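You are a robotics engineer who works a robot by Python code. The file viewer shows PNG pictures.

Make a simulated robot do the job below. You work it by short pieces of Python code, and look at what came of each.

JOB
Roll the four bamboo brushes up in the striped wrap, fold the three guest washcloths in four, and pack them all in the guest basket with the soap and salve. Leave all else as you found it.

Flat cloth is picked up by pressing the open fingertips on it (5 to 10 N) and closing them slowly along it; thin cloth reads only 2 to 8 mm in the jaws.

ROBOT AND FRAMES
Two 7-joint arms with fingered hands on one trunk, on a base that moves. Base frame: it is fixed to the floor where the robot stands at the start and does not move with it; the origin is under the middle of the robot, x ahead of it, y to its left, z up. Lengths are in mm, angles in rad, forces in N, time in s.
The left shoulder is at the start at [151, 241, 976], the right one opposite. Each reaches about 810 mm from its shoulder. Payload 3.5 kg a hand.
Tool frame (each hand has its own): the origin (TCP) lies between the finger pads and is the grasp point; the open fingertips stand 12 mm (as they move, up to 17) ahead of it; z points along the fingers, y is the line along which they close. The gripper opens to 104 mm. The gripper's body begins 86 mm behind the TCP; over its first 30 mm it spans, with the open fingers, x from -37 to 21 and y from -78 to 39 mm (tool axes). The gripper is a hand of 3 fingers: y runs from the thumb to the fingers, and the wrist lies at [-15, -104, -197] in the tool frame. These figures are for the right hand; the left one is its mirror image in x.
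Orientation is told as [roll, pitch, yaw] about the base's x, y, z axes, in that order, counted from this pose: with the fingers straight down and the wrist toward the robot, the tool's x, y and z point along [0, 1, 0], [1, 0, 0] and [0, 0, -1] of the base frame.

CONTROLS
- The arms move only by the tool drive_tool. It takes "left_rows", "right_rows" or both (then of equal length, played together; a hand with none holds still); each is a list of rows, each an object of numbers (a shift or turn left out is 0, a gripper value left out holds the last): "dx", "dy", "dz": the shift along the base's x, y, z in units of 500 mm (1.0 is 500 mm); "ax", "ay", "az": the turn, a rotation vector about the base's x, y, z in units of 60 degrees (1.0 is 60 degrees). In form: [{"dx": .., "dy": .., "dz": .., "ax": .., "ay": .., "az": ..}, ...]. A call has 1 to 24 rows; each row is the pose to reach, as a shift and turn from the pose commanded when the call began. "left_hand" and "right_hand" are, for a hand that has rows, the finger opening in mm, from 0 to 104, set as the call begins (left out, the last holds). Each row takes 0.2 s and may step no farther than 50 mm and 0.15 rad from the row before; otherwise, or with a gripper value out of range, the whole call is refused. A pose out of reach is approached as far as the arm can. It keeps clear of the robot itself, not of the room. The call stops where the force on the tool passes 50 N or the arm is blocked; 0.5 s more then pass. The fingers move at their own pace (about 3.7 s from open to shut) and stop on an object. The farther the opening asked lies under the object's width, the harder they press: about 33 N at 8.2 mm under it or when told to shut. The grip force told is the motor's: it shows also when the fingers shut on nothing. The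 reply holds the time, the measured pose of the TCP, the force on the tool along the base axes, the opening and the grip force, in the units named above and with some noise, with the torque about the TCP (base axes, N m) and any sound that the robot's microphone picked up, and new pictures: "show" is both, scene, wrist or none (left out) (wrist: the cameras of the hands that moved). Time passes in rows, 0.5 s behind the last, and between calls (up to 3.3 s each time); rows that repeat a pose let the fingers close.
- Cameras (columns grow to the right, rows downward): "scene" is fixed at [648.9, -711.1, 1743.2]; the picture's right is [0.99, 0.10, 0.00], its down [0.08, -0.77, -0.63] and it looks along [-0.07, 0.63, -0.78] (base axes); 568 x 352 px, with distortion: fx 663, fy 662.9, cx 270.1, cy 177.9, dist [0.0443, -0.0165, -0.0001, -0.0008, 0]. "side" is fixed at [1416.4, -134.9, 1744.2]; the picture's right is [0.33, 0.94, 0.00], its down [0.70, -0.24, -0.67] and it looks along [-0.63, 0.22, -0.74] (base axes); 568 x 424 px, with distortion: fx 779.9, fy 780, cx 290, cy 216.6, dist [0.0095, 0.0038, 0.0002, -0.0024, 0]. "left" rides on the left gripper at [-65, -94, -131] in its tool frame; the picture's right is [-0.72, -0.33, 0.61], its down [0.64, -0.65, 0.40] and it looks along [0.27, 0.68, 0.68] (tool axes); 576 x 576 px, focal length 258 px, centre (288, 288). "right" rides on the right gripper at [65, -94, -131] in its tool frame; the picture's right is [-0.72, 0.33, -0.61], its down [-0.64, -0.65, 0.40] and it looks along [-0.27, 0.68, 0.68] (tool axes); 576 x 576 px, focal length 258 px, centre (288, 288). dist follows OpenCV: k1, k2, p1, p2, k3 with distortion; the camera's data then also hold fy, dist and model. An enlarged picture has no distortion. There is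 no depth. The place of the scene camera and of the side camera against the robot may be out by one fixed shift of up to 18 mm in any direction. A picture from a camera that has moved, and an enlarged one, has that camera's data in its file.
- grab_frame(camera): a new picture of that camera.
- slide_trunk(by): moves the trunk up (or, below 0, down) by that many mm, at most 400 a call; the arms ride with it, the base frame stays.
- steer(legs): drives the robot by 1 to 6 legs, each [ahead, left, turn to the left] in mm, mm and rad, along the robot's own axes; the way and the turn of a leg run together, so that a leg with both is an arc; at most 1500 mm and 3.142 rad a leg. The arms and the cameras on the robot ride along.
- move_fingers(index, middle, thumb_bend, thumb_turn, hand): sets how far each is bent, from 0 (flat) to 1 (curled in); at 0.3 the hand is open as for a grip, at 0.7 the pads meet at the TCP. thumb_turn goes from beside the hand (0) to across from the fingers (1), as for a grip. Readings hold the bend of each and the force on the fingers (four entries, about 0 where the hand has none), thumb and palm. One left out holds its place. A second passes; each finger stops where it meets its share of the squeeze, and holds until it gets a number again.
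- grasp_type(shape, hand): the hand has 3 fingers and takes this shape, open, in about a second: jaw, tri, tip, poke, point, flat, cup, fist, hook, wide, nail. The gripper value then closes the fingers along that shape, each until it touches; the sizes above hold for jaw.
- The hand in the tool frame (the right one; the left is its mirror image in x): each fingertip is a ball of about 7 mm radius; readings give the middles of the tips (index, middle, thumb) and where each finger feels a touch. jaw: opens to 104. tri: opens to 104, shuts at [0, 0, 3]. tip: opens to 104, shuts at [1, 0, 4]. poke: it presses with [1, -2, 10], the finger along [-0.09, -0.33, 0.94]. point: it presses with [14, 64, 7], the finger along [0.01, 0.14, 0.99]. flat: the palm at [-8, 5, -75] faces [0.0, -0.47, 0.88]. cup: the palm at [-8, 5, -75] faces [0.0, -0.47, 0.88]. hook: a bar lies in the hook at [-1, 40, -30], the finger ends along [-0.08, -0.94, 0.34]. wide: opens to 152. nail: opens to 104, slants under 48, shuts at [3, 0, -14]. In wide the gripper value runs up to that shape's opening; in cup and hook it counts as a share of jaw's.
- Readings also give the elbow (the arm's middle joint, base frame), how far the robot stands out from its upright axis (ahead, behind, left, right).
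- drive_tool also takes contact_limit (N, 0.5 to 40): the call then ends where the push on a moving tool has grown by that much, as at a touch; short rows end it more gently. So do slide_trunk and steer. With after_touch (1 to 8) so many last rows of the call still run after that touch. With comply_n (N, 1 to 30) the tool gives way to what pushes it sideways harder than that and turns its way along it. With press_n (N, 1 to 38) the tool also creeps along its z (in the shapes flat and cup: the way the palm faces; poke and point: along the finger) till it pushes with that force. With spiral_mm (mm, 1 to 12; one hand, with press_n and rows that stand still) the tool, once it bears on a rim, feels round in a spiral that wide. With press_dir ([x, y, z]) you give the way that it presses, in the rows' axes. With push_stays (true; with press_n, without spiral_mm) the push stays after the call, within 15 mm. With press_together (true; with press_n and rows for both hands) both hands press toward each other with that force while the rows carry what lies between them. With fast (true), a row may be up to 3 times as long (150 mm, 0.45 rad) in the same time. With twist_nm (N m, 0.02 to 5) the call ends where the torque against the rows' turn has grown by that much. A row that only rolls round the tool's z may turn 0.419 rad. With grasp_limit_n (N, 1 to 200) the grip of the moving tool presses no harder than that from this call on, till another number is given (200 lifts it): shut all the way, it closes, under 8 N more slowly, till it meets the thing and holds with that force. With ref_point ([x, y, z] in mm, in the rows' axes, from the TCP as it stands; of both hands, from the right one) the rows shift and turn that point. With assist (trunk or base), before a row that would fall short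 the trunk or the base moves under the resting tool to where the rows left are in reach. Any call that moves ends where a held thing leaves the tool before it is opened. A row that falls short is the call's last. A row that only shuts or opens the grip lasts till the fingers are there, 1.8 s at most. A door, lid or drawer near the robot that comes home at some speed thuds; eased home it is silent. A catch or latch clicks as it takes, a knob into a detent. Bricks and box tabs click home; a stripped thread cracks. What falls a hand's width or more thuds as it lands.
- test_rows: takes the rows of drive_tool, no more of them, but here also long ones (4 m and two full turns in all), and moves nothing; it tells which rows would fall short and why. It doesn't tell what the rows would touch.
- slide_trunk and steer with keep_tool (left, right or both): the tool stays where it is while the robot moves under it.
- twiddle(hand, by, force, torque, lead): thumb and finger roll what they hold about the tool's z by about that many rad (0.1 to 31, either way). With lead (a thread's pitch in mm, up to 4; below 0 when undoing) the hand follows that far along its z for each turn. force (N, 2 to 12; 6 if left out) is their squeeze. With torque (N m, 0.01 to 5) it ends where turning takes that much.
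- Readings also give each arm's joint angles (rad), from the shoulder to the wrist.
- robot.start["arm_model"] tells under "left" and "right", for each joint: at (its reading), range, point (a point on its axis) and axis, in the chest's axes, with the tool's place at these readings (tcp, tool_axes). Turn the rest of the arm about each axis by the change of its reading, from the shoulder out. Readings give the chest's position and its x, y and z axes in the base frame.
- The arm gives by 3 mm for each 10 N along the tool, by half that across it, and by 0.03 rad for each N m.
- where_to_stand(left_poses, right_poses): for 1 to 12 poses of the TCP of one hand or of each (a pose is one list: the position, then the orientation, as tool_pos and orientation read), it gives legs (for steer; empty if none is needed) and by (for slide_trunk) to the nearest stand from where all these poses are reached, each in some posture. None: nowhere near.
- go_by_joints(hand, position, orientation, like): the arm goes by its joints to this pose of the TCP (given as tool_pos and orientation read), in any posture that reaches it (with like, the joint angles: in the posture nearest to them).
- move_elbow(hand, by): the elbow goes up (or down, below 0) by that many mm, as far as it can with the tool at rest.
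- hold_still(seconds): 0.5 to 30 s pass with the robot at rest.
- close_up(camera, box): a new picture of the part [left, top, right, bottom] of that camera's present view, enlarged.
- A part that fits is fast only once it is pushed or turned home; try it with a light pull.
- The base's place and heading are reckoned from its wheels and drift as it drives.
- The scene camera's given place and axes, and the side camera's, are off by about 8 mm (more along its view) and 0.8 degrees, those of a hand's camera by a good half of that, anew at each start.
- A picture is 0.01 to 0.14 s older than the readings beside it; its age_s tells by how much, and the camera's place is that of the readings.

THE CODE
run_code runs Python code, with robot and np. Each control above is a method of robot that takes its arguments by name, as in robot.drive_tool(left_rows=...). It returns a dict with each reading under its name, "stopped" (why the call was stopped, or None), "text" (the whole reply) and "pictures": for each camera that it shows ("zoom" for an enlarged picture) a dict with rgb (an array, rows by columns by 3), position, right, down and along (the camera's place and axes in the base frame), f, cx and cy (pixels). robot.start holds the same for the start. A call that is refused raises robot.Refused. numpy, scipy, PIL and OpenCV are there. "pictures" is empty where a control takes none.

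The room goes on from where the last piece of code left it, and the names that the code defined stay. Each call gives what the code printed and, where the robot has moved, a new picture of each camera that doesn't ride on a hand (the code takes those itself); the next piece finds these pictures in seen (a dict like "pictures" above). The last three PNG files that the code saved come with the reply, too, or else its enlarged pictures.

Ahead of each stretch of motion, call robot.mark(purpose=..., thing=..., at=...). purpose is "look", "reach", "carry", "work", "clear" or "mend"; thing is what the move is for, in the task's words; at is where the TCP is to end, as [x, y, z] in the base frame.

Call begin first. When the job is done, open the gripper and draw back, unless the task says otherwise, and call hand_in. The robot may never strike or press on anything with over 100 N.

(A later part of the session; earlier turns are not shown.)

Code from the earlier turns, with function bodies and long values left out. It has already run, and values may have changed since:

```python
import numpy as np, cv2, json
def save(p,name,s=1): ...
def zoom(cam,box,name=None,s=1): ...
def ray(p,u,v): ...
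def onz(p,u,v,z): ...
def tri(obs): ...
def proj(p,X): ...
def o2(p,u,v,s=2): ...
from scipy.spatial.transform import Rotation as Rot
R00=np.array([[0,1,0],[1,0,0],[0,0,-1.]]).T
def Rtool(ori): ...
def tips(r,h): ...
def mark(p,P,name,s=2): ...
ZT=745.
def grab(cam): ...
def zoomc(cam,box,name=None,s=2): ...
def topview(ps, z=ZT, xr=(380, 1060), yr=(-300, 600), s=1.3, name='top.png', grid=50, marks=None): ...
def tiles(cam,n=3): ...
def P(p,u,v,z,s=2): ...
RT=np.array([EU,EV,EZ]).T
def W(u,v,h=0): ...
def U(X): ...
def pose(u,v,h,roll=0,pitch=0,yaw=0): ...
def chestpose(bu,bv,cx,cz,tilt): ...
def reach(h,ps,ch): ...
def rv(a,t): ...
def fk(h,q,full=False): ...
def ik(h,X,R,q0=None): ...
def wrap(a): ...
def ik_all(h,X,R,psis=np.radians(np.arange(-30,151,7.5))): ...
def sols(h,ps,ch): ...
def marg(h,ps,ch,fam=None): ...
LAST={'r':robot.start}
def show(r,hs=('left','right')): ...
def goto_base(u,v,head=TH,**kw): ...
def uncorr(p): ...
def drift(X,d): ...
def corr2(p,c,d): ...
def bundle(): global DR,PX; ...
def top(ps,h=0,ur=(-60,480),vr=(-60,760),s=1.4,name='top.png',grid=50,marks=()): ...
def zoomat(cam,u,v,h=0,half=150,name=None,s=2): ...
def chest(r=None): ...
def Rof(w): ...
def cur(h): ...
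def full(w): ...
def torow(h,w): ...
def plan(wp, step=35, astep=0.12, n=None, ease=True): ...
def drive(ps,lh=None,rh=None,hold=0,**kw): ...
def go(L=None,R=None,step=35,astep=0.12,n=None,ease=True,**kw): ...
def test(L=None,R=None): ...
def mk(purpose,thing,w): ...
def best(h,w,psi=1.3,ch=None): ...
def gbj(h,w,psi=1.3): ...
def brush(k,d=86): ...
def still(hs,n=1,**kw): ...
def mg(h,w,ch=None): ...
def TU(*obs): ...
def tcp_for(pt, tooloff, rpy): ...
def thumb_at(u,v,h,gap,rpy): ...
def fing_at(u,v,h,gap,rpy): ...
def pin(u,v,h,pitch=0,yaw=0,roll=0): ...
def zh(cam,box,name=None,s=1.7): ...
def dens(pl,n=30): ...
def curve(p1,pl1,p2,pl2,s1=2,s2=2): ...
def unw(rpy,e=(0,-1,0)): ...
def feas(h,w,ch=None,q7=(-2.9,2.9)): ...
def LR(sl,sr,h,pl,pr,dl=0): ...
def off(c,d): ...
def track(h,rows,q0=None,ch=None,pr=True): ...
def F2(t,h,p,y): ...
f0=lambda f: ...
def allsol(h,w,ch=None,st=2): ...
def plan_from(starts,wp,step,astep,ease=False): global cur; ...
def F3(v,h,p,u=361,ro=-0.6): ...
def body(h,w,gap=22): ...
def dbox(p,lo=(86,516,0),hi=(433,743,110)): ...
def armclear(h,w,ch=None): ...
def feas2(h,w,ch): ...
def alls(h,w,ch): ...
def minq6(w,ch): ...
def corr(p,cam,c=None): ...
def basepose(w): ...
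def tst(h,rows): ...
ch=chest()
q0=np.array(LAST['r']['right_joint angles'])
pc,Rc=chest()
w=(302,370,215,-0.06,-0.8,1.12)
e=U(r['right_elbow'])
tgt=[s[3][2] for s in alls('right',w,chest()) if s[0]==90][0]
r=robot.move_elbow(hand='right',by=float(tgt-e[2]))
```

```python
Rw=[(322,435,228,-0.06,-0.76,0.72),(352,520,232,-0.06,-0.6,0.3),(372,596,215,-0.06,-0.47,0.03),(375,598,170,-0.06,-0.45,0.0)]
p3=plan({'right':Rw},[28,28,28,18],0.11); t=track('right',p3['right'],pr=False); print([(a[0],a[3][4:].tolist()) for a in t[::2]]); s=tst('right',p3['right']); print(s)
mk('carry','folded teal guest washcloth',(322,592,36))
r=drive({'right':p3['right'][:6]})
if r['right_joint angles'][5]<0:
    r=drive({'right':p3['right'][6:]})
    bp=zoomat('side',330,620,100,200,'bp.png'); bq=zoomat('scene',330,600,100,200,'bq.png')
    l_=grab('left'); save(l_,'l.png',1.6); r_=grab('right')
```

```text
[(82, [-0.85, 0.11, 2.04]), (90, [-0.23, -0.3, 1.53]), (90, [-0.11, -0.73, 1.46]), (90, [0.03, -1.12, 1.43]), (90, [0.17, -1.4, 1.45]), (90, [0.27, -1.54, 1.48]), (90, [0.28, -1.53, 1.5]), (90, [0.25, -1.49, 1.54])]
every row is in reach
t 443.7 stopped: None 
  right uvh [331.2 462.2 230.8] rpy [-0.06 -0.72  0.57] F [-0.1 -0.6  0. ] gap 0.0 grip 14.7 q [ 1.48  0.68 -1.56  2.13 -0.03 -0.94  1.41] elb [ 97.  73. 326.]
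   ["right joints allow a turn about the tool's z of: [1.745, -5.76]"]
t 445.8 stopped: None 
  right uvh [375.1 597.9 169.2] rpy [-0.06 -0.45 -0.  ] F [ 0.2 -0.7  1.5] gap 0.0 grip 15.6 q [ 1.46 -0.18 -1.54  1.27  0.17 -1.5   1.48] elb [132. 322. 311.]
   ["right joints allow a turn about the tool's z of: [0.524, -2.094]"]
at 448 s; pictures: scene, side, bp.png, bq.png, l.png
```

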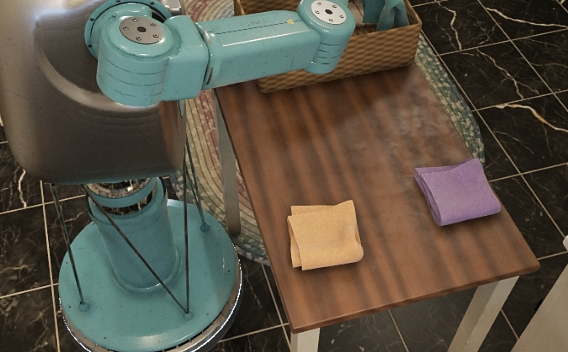

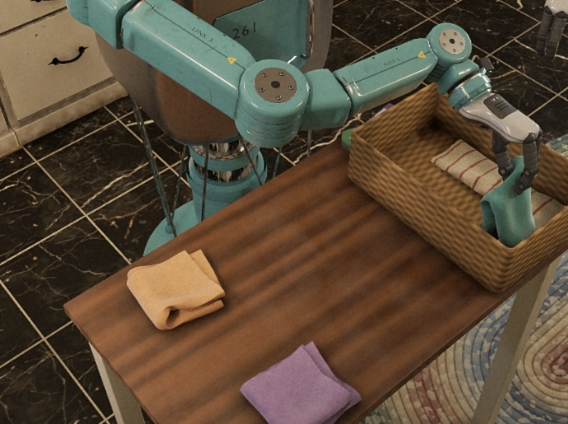

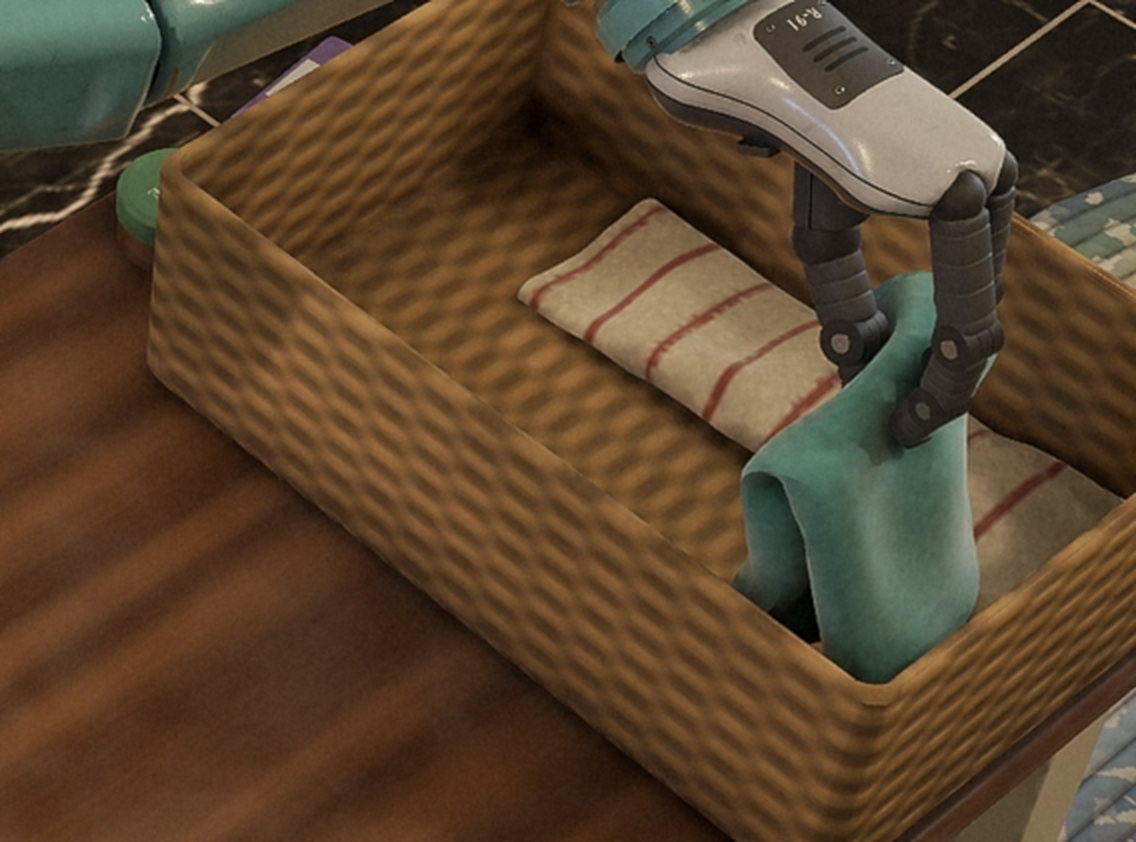

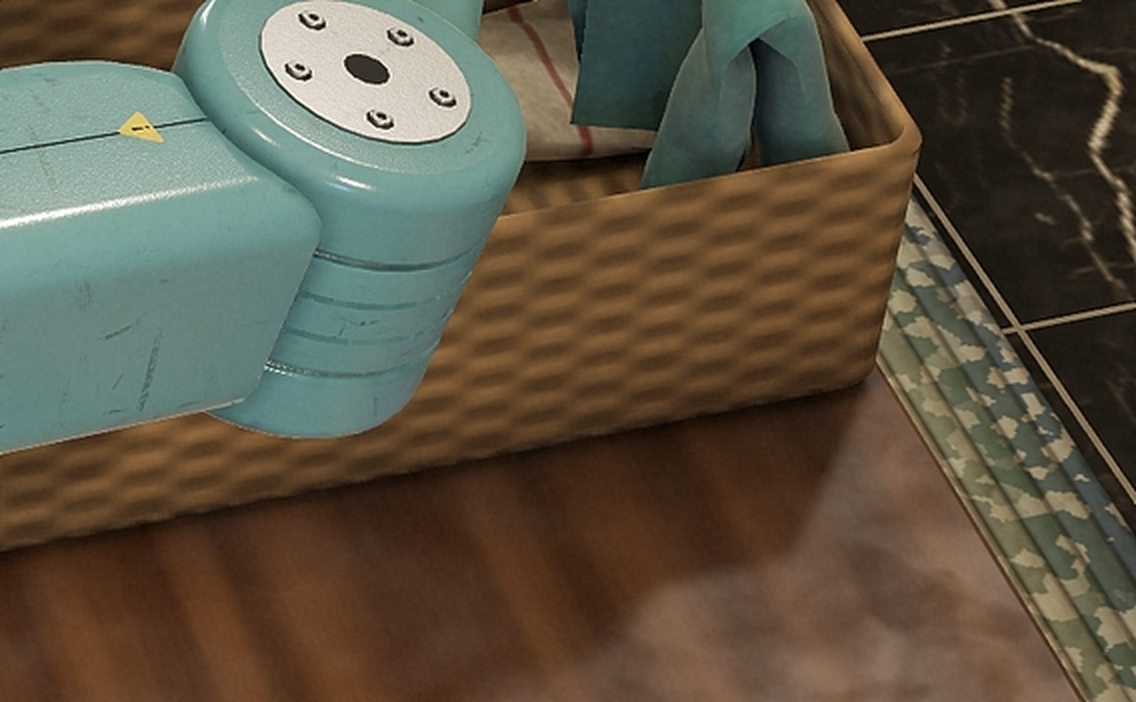

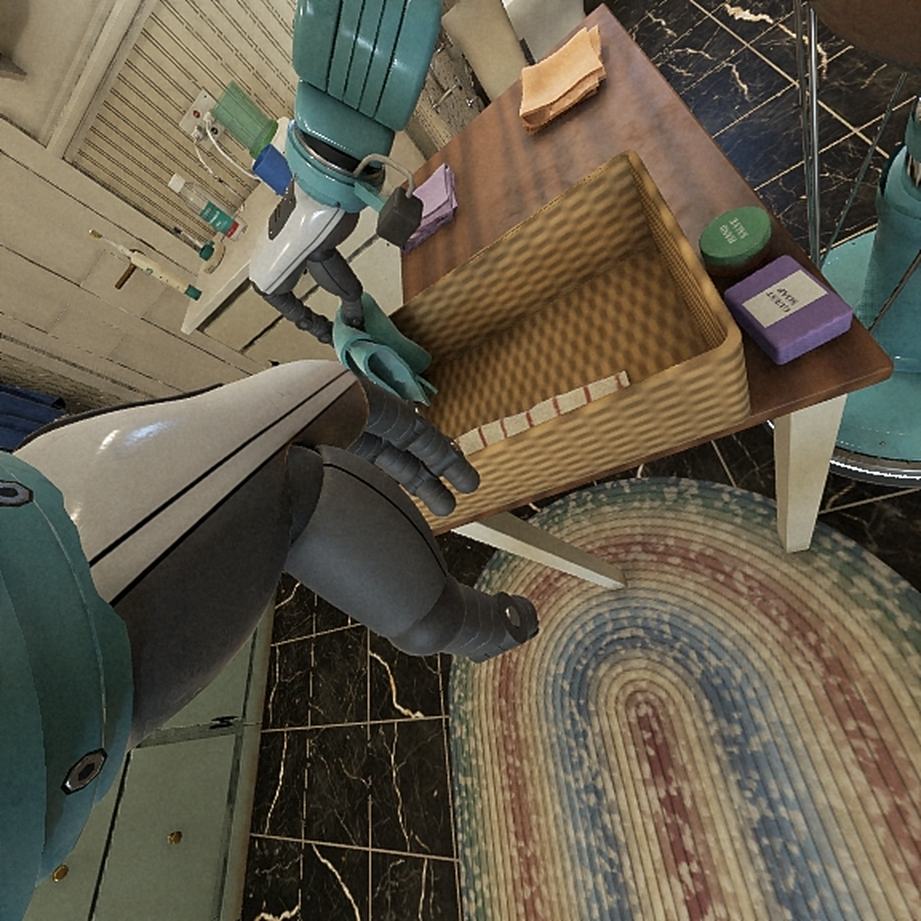

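```python
r_=grab('right'); save(r_,'r.png',1.6)
zl=zh('left',[180,160,300,280],'zl.png')
bq=zoomat('scene',370,580,80,110,'bq.png')
```

```text
at 448 s; pictures: r.png, zl.png, bq.png
```

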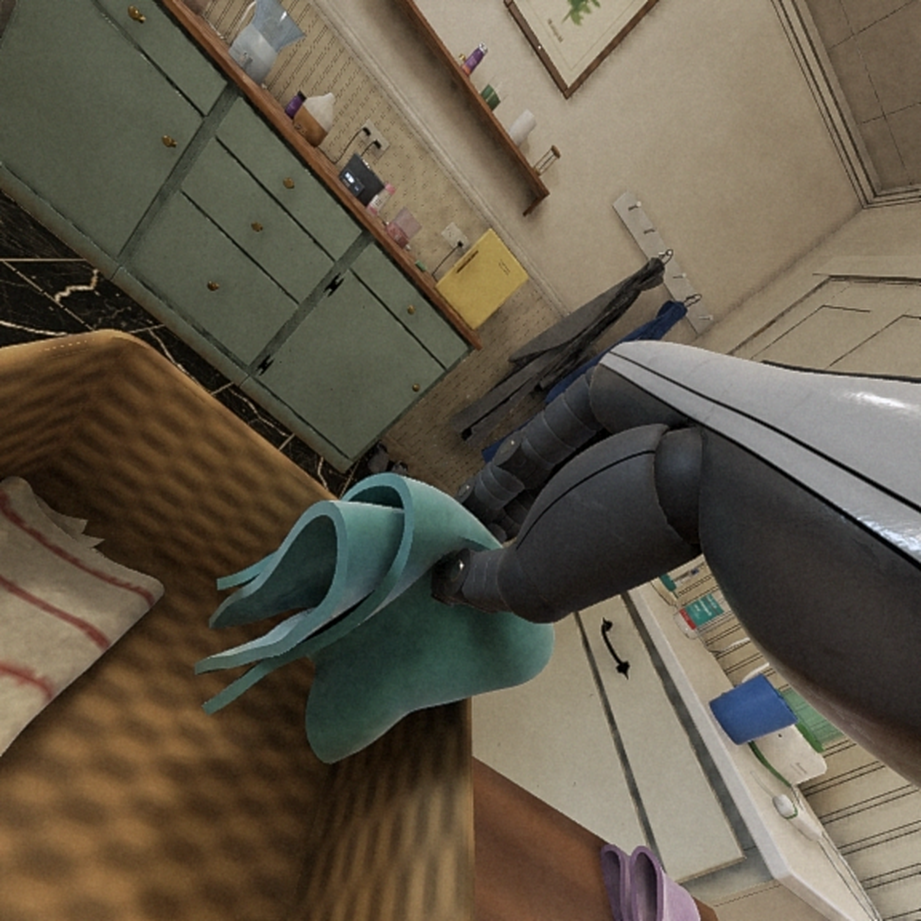

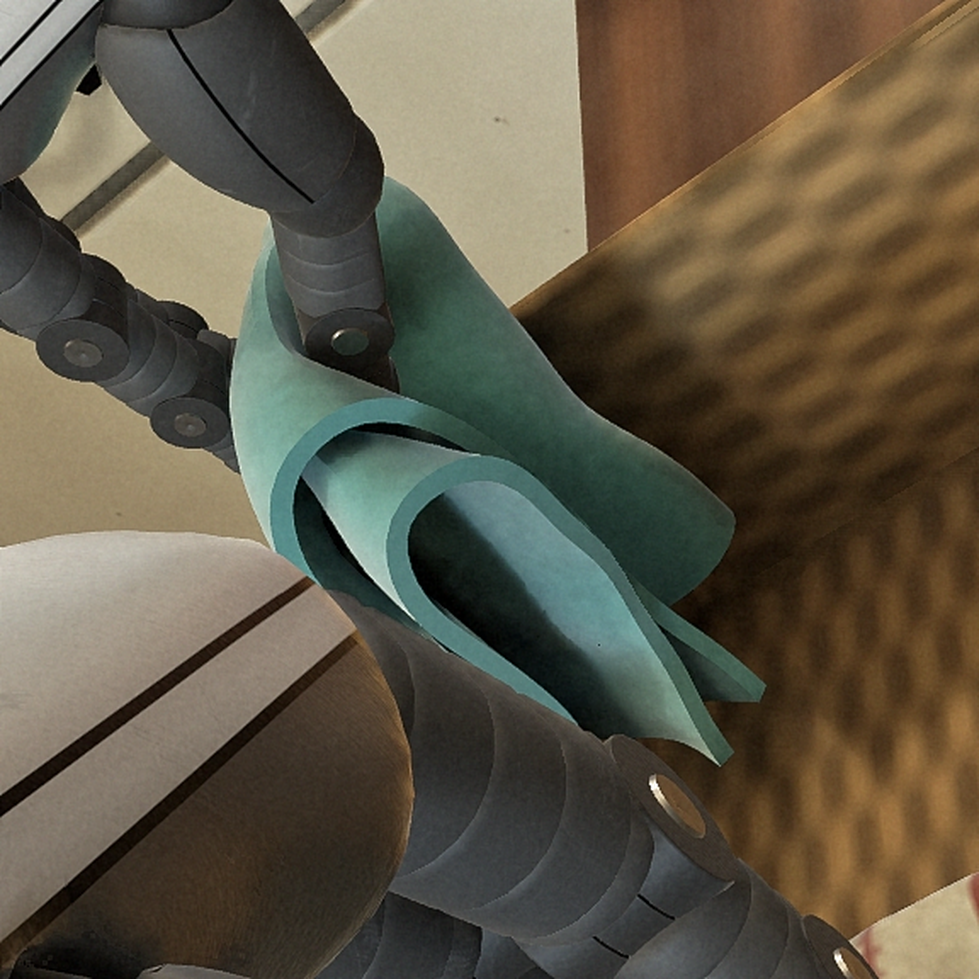

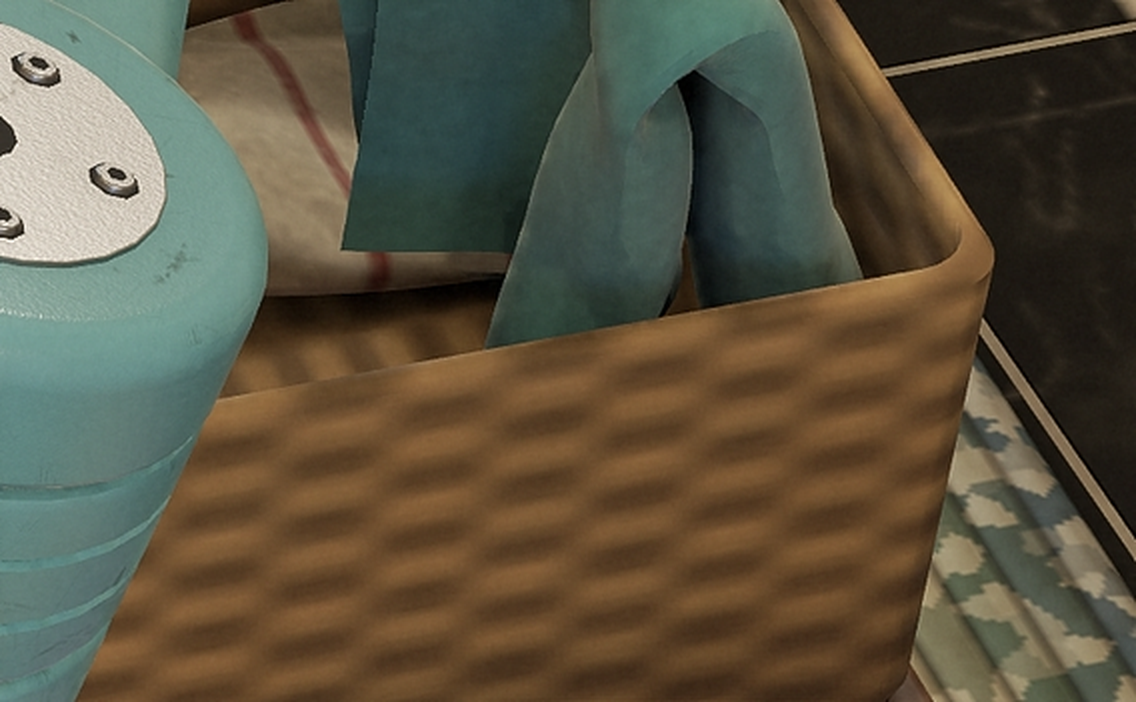

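```python
import inspect
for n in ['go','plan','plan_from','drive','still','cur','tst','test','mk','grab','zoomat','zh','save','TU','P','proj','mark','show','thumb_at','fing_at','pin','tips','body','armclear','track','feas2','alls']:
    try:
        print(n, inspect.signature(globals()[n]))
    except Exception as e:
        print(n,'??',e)
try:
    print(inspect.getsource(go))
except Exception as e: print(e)
print(cur('right'),cur('left'))
r_=grab('right'); save(r_,'r_',1.6)
bq=zoomat('side',300,620,50,220,'bq')
l_=grab('left'); save(l_,'l_',1.6)
```

```text
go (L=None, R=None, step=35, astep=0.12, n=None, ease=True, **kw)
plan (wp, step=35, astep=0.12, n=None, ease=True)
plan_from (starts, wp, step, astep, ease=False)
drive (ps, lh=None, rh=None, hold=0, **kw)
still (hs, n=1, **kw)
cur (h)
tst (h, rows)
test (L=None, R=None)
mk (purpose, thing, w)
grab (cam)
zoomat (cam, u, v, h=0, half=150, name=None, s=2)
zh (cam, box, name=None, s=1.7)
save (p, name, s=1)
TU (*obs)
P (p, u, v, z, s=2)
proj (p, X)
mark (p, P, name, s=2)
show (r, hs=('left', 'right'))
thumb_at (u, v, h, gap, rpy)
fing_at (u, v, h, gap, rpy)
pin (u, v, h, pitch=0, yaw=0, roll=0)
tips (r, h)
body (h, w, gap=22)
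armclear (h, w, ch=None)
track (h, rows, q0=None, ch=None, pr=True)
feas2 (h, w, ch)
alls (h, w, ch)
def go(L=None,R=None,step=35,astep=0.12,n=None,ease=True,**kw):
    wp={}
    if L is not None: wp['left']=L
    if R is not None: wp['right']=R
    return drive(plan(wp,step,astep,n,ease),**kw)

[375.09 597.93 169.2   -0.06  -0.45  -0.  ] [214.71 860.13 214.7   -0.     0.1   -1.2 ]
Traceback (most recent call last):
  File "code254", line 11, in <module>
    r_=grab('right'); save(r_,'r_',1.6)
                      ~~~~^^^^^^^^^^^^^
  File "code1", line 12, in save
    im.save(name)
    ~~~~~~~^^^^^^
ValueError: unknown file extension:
at 448 s; pictures: none, as the robot has not moved
```

```python
r_=grab('right'); save(r_,'r_.png',1.6)
bq=zoomat('side',300,620,50,220,'bq.png')
l_=grab('left'); save(l_,'l_.png',1.6)
```

```text
at 448 s; pictures: r_.png, bq.png, l_.png
```

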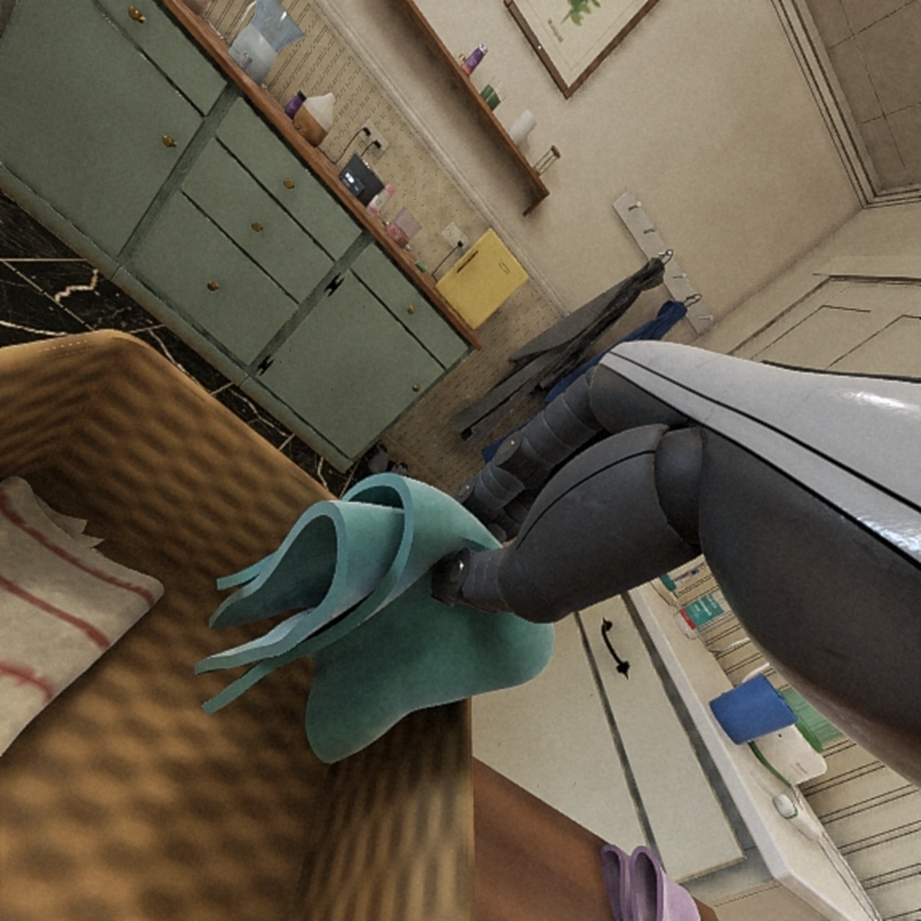

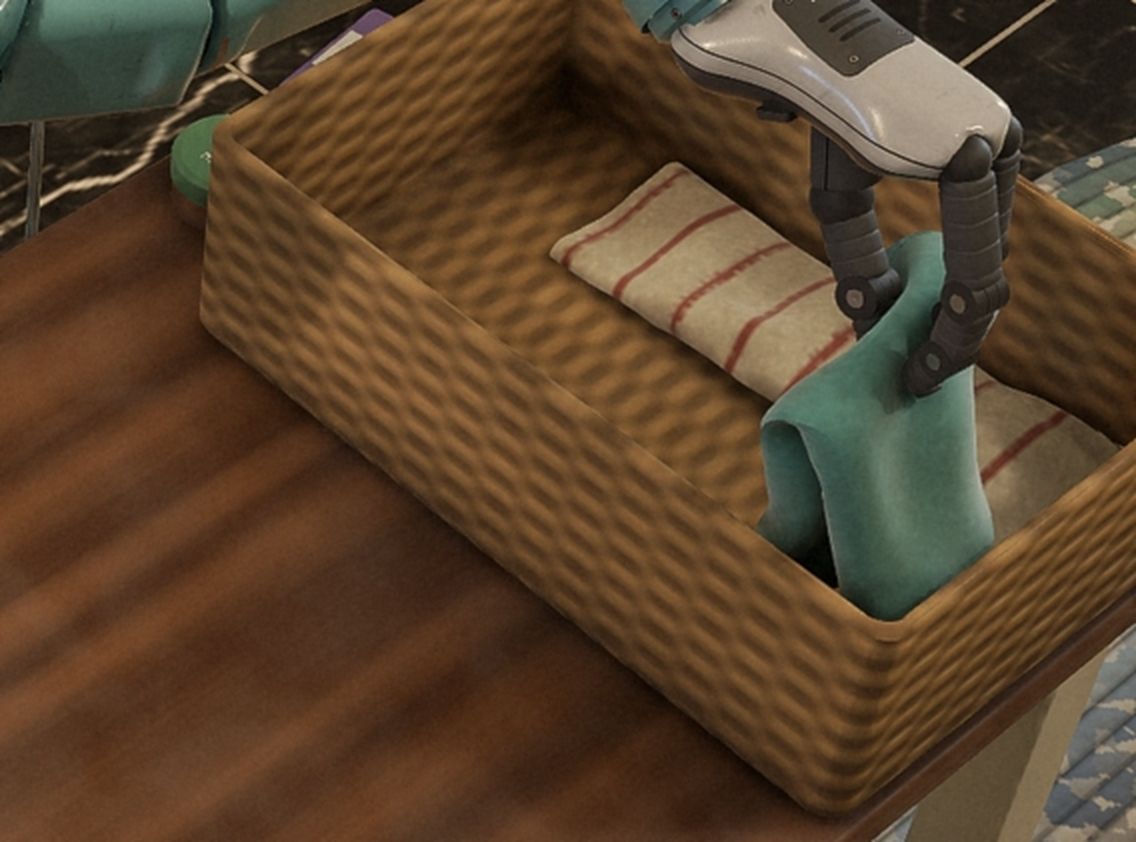

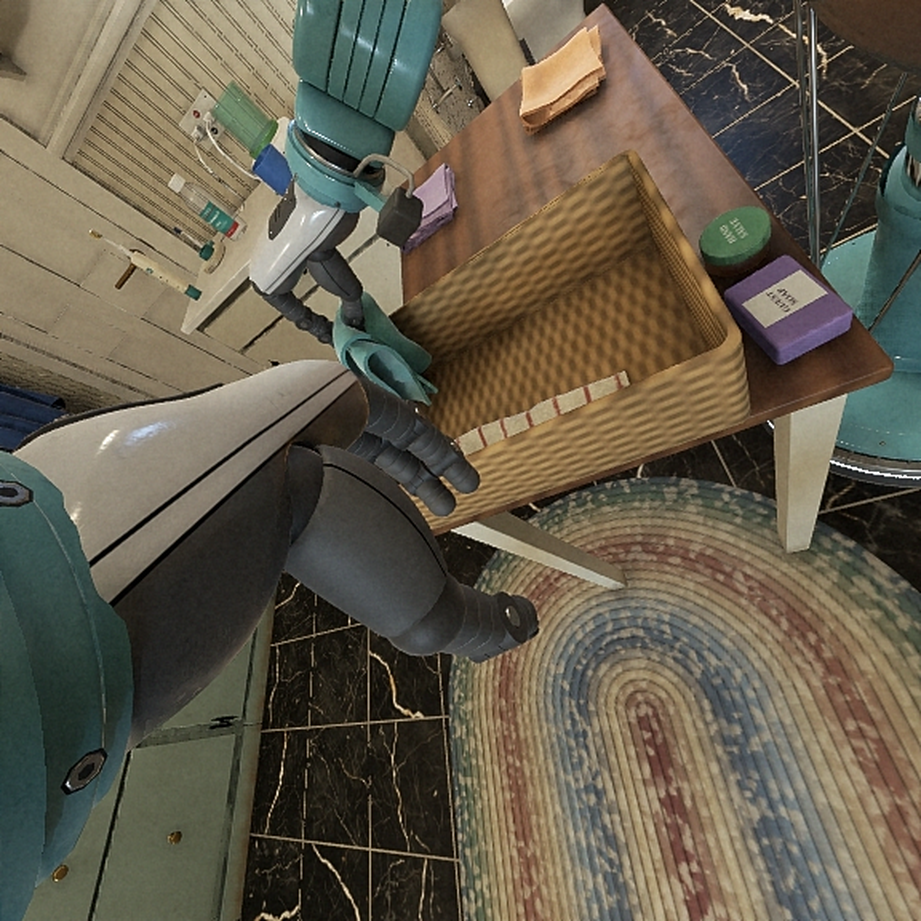

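```python
print(TU((r_,207,710,1.6),(zl,762,693,1.7)))
print(TU((r_,198,668,1.6),(zl,725,758,1.7)))
print(TU((r_,330,762,1.6),(zl,733,522,1.7)))
save(zl,'zl.png',1.7)
for w in [(400,592,115,-0.06,-0.45,0),(400,592,115,-0.06,-0.75,0),(372,592,92,-0.06,-0.6,0),(345,592,62,-0.06,-0.45,0),(322,592,34,-0.06,-0.33,0)]:
    print(w,body('right',w,10))
```

```text
(array([338. , 625.3,  59.1]), [0.2, 0.2])
(array([349.5, 636.9,  59. ]), [0.0, 0.0])
(array([350.8, 559.5,  46.6]), [0.3, 0.3])
(400, 592, 115, -0.06, -0.45, 0) {'ftip': [[419.0, 605.0, 121.0], [418.0, 574.0, 123.0]], 'pip': [[411.0, 612.0, 163.0], [410.0, 570.0, 166.0]], 'mcp': [[400.0, 618.0, 209.0], [387.0, 620.0, 236.0], [399.0, 560.0, 212.0], [386.0, 562.0, 239.0]], 'cam': [[260.0, 665.0, 188.0]], 'wrist': [[220.0, 589.0, 248.0]]}
(400, 592, 115, -0.06, -0.75, 0) {'ftip': [[417.0, 605.0, 127.0], [415.0, 574.0, 128.0]], 'pip': [[396.0, 612.0, 165.0], [394.0, 570.0, 166.0]], 'mcp': [[372.0, 618.0, 205.0], [352.0, 620.0, 227.0], [370.0, 560.0, 207.0], [350.0, 562.0, 229.0]], 'cam': [[245.0, 665.0, 144.0]], 'wrist': [[189.0, 589.0, 189.0]]}
(372, 592, 92, -0.06, -0.6, 0) {'ftip': [[390.0, 605.0, 101.0], [389.0, 574.0, 103.0]], 'pip': [[376.0, 612.0, 142.0], [374.0, 570.0, 144.0]], 'mcp': [[358.0, 618.0, 185.0], [341.0, 620.0, 210.0], [356.0, 560.0, 188.0], [339.0, 562.0, 213.0]], 'cam': [[223.0, 665.0, 144.0]], 'wrist': [[175.0, 589.0, 196.0]]}
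(345, 592, 62, -0.06, -0.45, 0) {'ftip': [[364.0, 605.0, 68.0], [363.0, 574.0, 70.0]], 'pip': [[356.0, 612.0, 110.0], [355.0, 570.0, 113.0]], 'mcp': [[345.0, 618.0, 156.0], [332.0, 620.0, 183.0], [344.0, 560.0, 159.0], [331.0, 562.0, 186.0]], 'cam': [[205.0, 665.0, 135.0]], 'wrist': [[165.0, 589.0, 195.0]]}
(322, 592, 34, -0.06, -0.33, 0) {'ftip': [[342.0, 605.0, 38.0], [341.0, 574.0, 40.0]], 'pip': [[339.0, 612.0, 81.0], [338.0, 570.0, 83.0]], 'mcp': [[333.0, 618.0, 127.0], [324.0, 620.0, 156.0], [332.0, 560.0, 131.0], [323.0, 562.0, 159.0]], 'cam': [[192.0, 665.0, 124.0]], 'wrist': [[160.0, 589.0, 187.0]]}
at 448 s; pictures: zl.png
```

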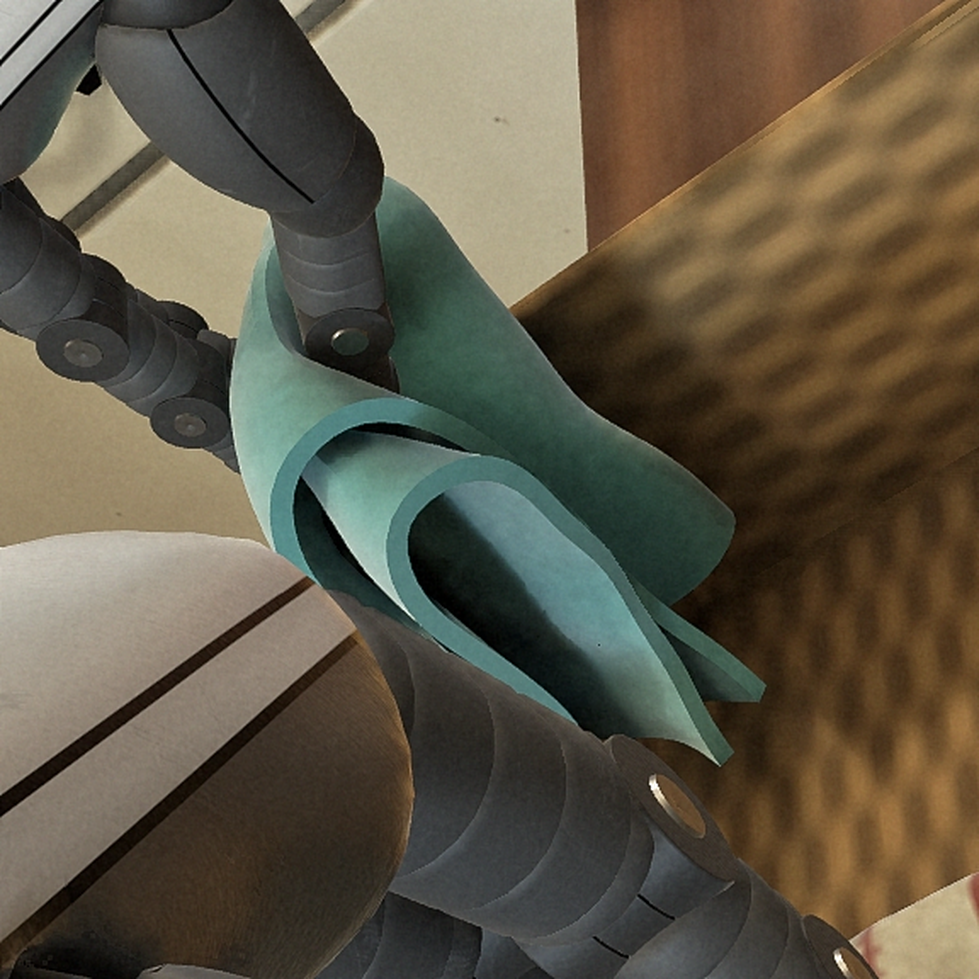

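```python
wp=[(405,599,134,-0.04,-0.68,0)]
ps=plan({'right':wp},14,0.07)
print(len(ps['right']),tst('right',ps['right'])); track('right',ps['right'],pr=False)
mk('carry','teal guest washcloth',wp[-1])
r=drive(ps)
r_=grab('right'); save(r_,'r_.png',1.6)
l_=grab('left')
c=proj(l_,W(390,600,70))[0]; zl=zh('left',[c[0]-60,c[1]-60,c[0]+60,c[1]+60],'zl.png')
bq=zoomat('side',370,600,70,130,'bq.png')
```

```text
4 every row is in reach
t 448.8 stopped: None 
  right uvh [405.6 599.  134.7] rpy [-0.04 -0.68  0.  ] F [-0.4 -0.   1.4] gap 0.0 grip 14.9 q [ 1.34 -0.21 -1.62  1.11 -0.16 -1.37  1.63] elb [117. 331. 275.]
   ["right joints allow a turn about the tool's z of: [0.349, -1.396]"]
at 450 s; pictures: scene, side, r_.png, zl.png, bq.png
```

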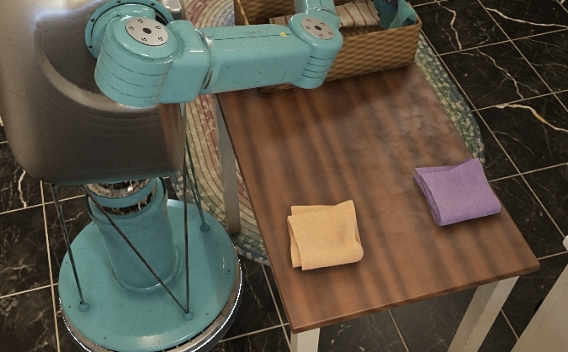

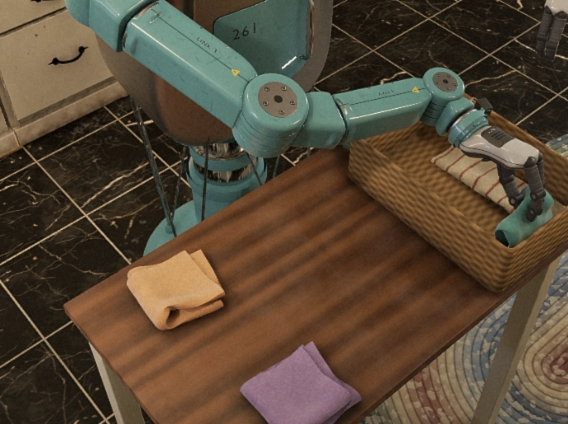

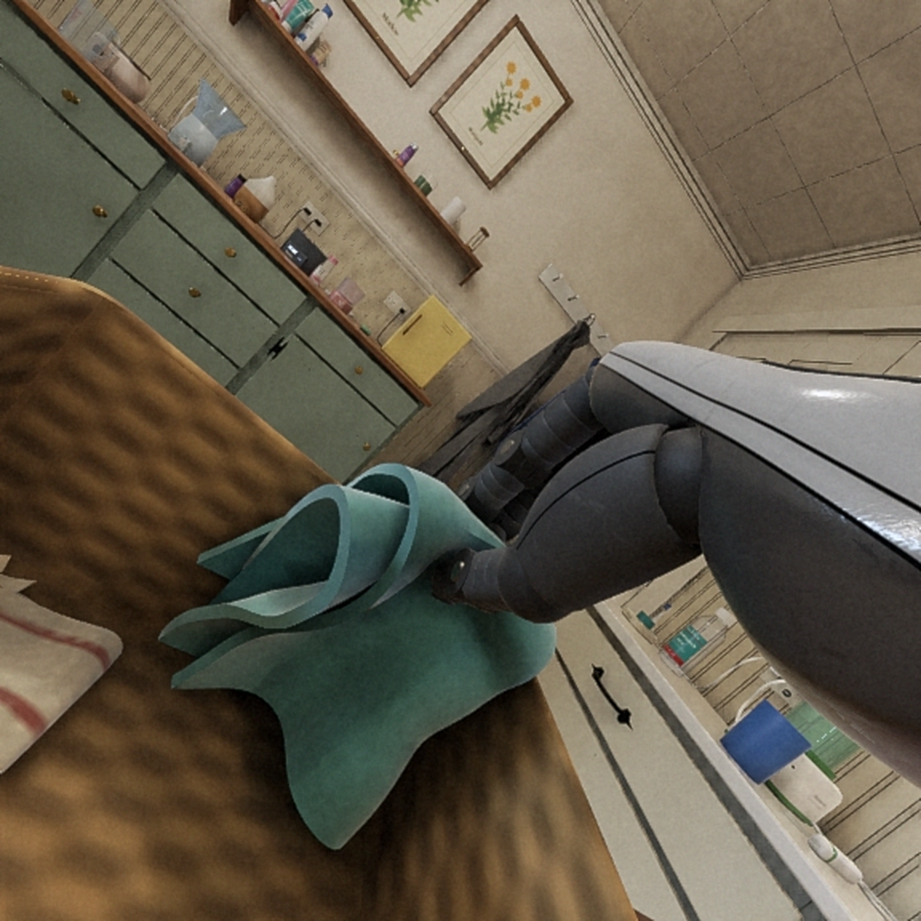

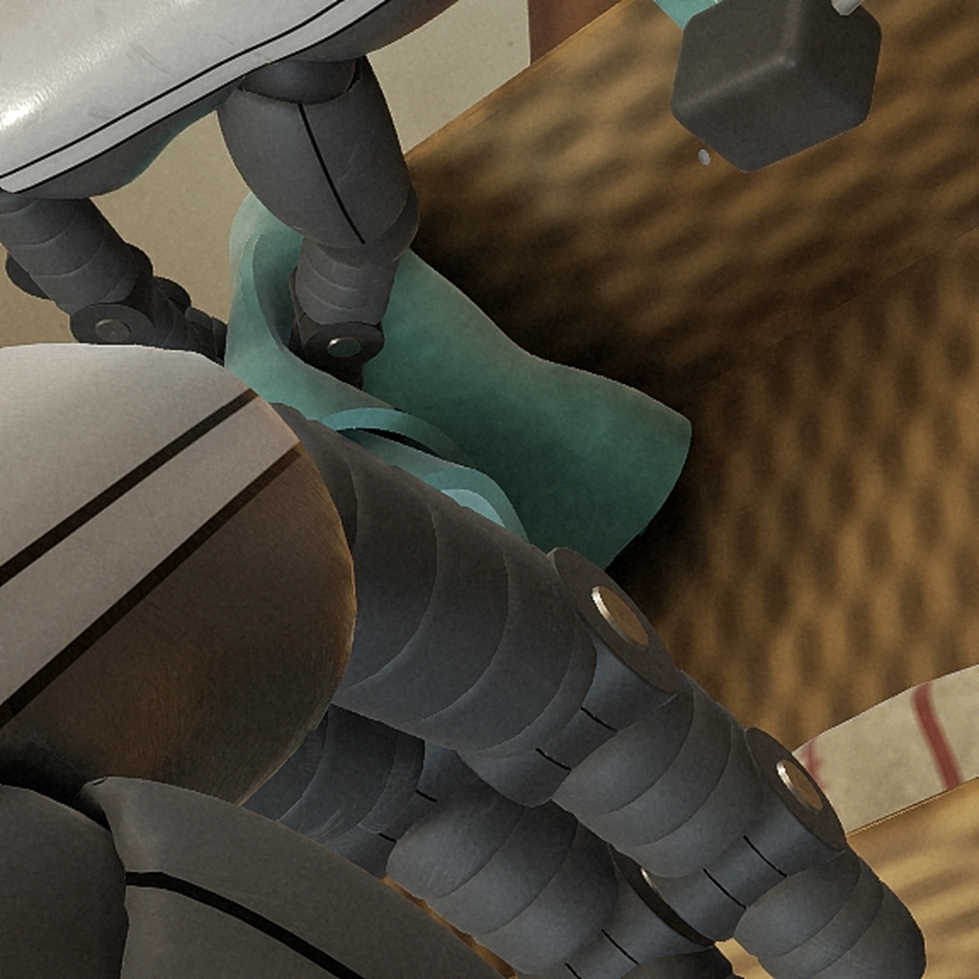

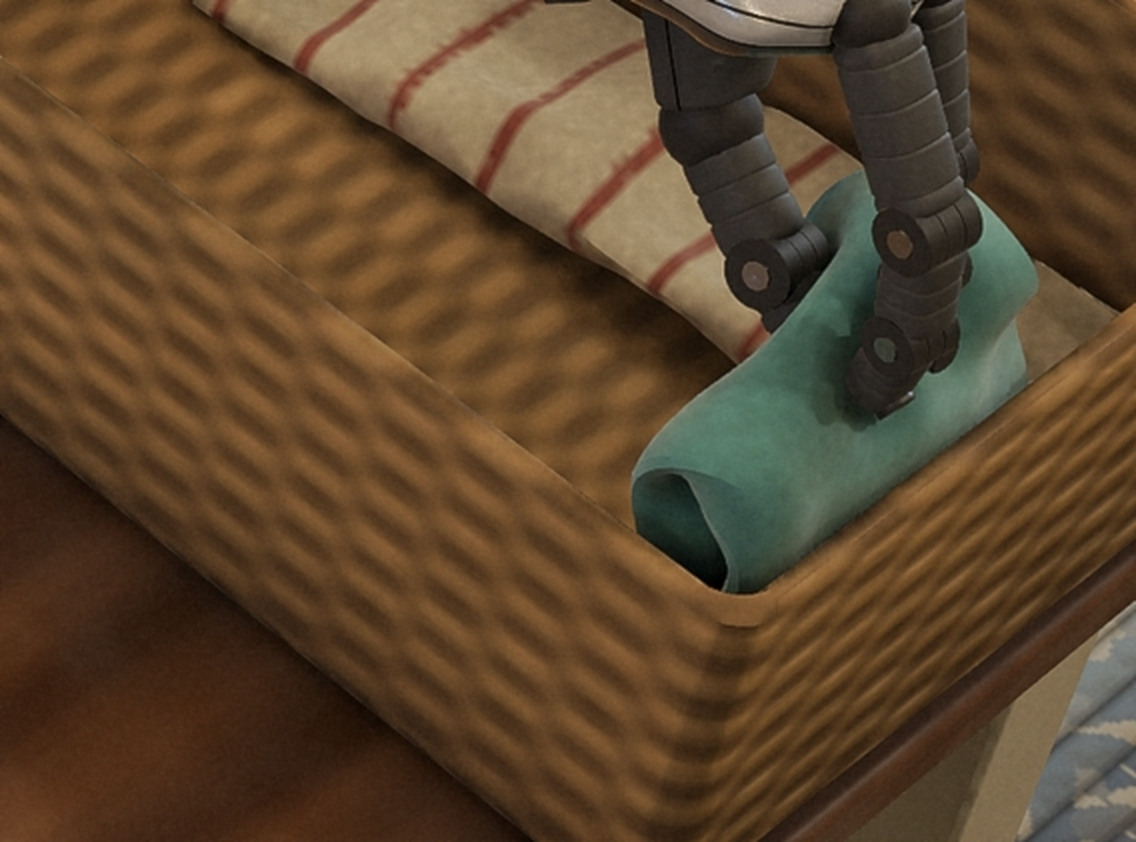

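```python
print('spine end',TU((r_,337,848,1.6),(zl,690,425,1.7)))
for px in [(172,686),(160,637),(198,560),(337,848)]:
    print(px,[U(P(r_,*px,ZT+h,1.6)).round(0) for h in (8,20,30,40)])
```

```text
spine end (array([369.5, 559.5,  18.8]), [0.2, 0.2])
(172, 686) [array([405., 641.,   8.]), array([394., 644.,  20.]), array([384., 645.,  30.]), array([375., 647.,  40.])]
(160, 637) [array([422., 657.,   8.]), array([409., 658.,  20.]), array([399., 659.,  30.]), array([389., 659.,  40.])]
(198, 560) [array([476., 667.,   8.]), array([460., 667.,  20.]), array([446., 667.,  30.]), array([432., 667.,  40.])]
(337, 848) [array([378., 551.,   8.]), array([369., 560.,  20.]), array([361., 568.,  30.]), array([354., 575.,  40.])]
at 450 s; pictures: none, as the robot has not moved
```

```python
wp=[(396,599,119,-0.04,-0.68,0),(365,599,118,-0.04,-0.66,0),(335,599,114,-0.04,-0.62,0),(308,599,102,-0.04,-0.56,0),(288,599,84,-0.04,-0.5,0)]
ps=plan({'right':wp},16,0.07)
print(len(ps['right']),tst('right',ps['right'])); print(body('right',wp[-1],10)); print(armclear('right',wp[-1]))
mk('carry','teal guest washcloth',(258,599,38))
r=drive(ps)
r_=grab('right'); save(r_,'r_.png',1.6)
l_=grab('left')
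c=proj(l_,W(330,600,50))[0]; zl=zh('left',[c[0]-70,c[1]-70,c[0]+70,c[1]+70],'zl.png')
bq=zoomat('side',330,600,50,150,'bq.png')
```

```text
10 every row is in reach
{'ftip': [[307.0, 612.0, 91.0], [306.0, 581.0, 92.0]], 'pip': [[296.0, 619.0, 133.0], [296.0, 577.0, 135.0]], 'mcp': [[283.0, 623.0, 178.0], [269.0, 625.0, 205.0], [282.0, 565.0, 180.0], [268.0, 567.0, 207.0]], 'cam': [[144.0, 669.0, 152.0]], 'wrist': [[102.0, 592.0, 207.0]]}
[(7, 0.02, 82), (15, 0.07, 80), (22, 0.11, 79), (30, 0.15, 80), (38, 0.19, 82), (45, 0.22, 85), (53, 0.24, 89), (60, 0.25, 94), (68, 0.26, 97), (75, 0.25, 97), (82, 0.25, 97), (90, 0.23, 97), (98, 0.21, 97), (105, 0.18, 97), (112, 0.14, 97), (120, 0.1, 97), (128, 0.05, 97)]
t 452.1 stopped: None 
  right uvh [287.7 599.1  83.4] rpy [-0.04 -0.5  -0.  ] F [0.7 0.1 0.7] gap 0.0 grip 15.1 q [ 1.14 -0.14 -1.6   1.47 -0.18 -1.65  1.58] elb [ 93. 312. 224.]
   ["right joints allow a turn about the tool's z of: [0.698, -1.745]"]
at 452 s; pictures: scene, side, r_.png, zl.png, bq.png
```

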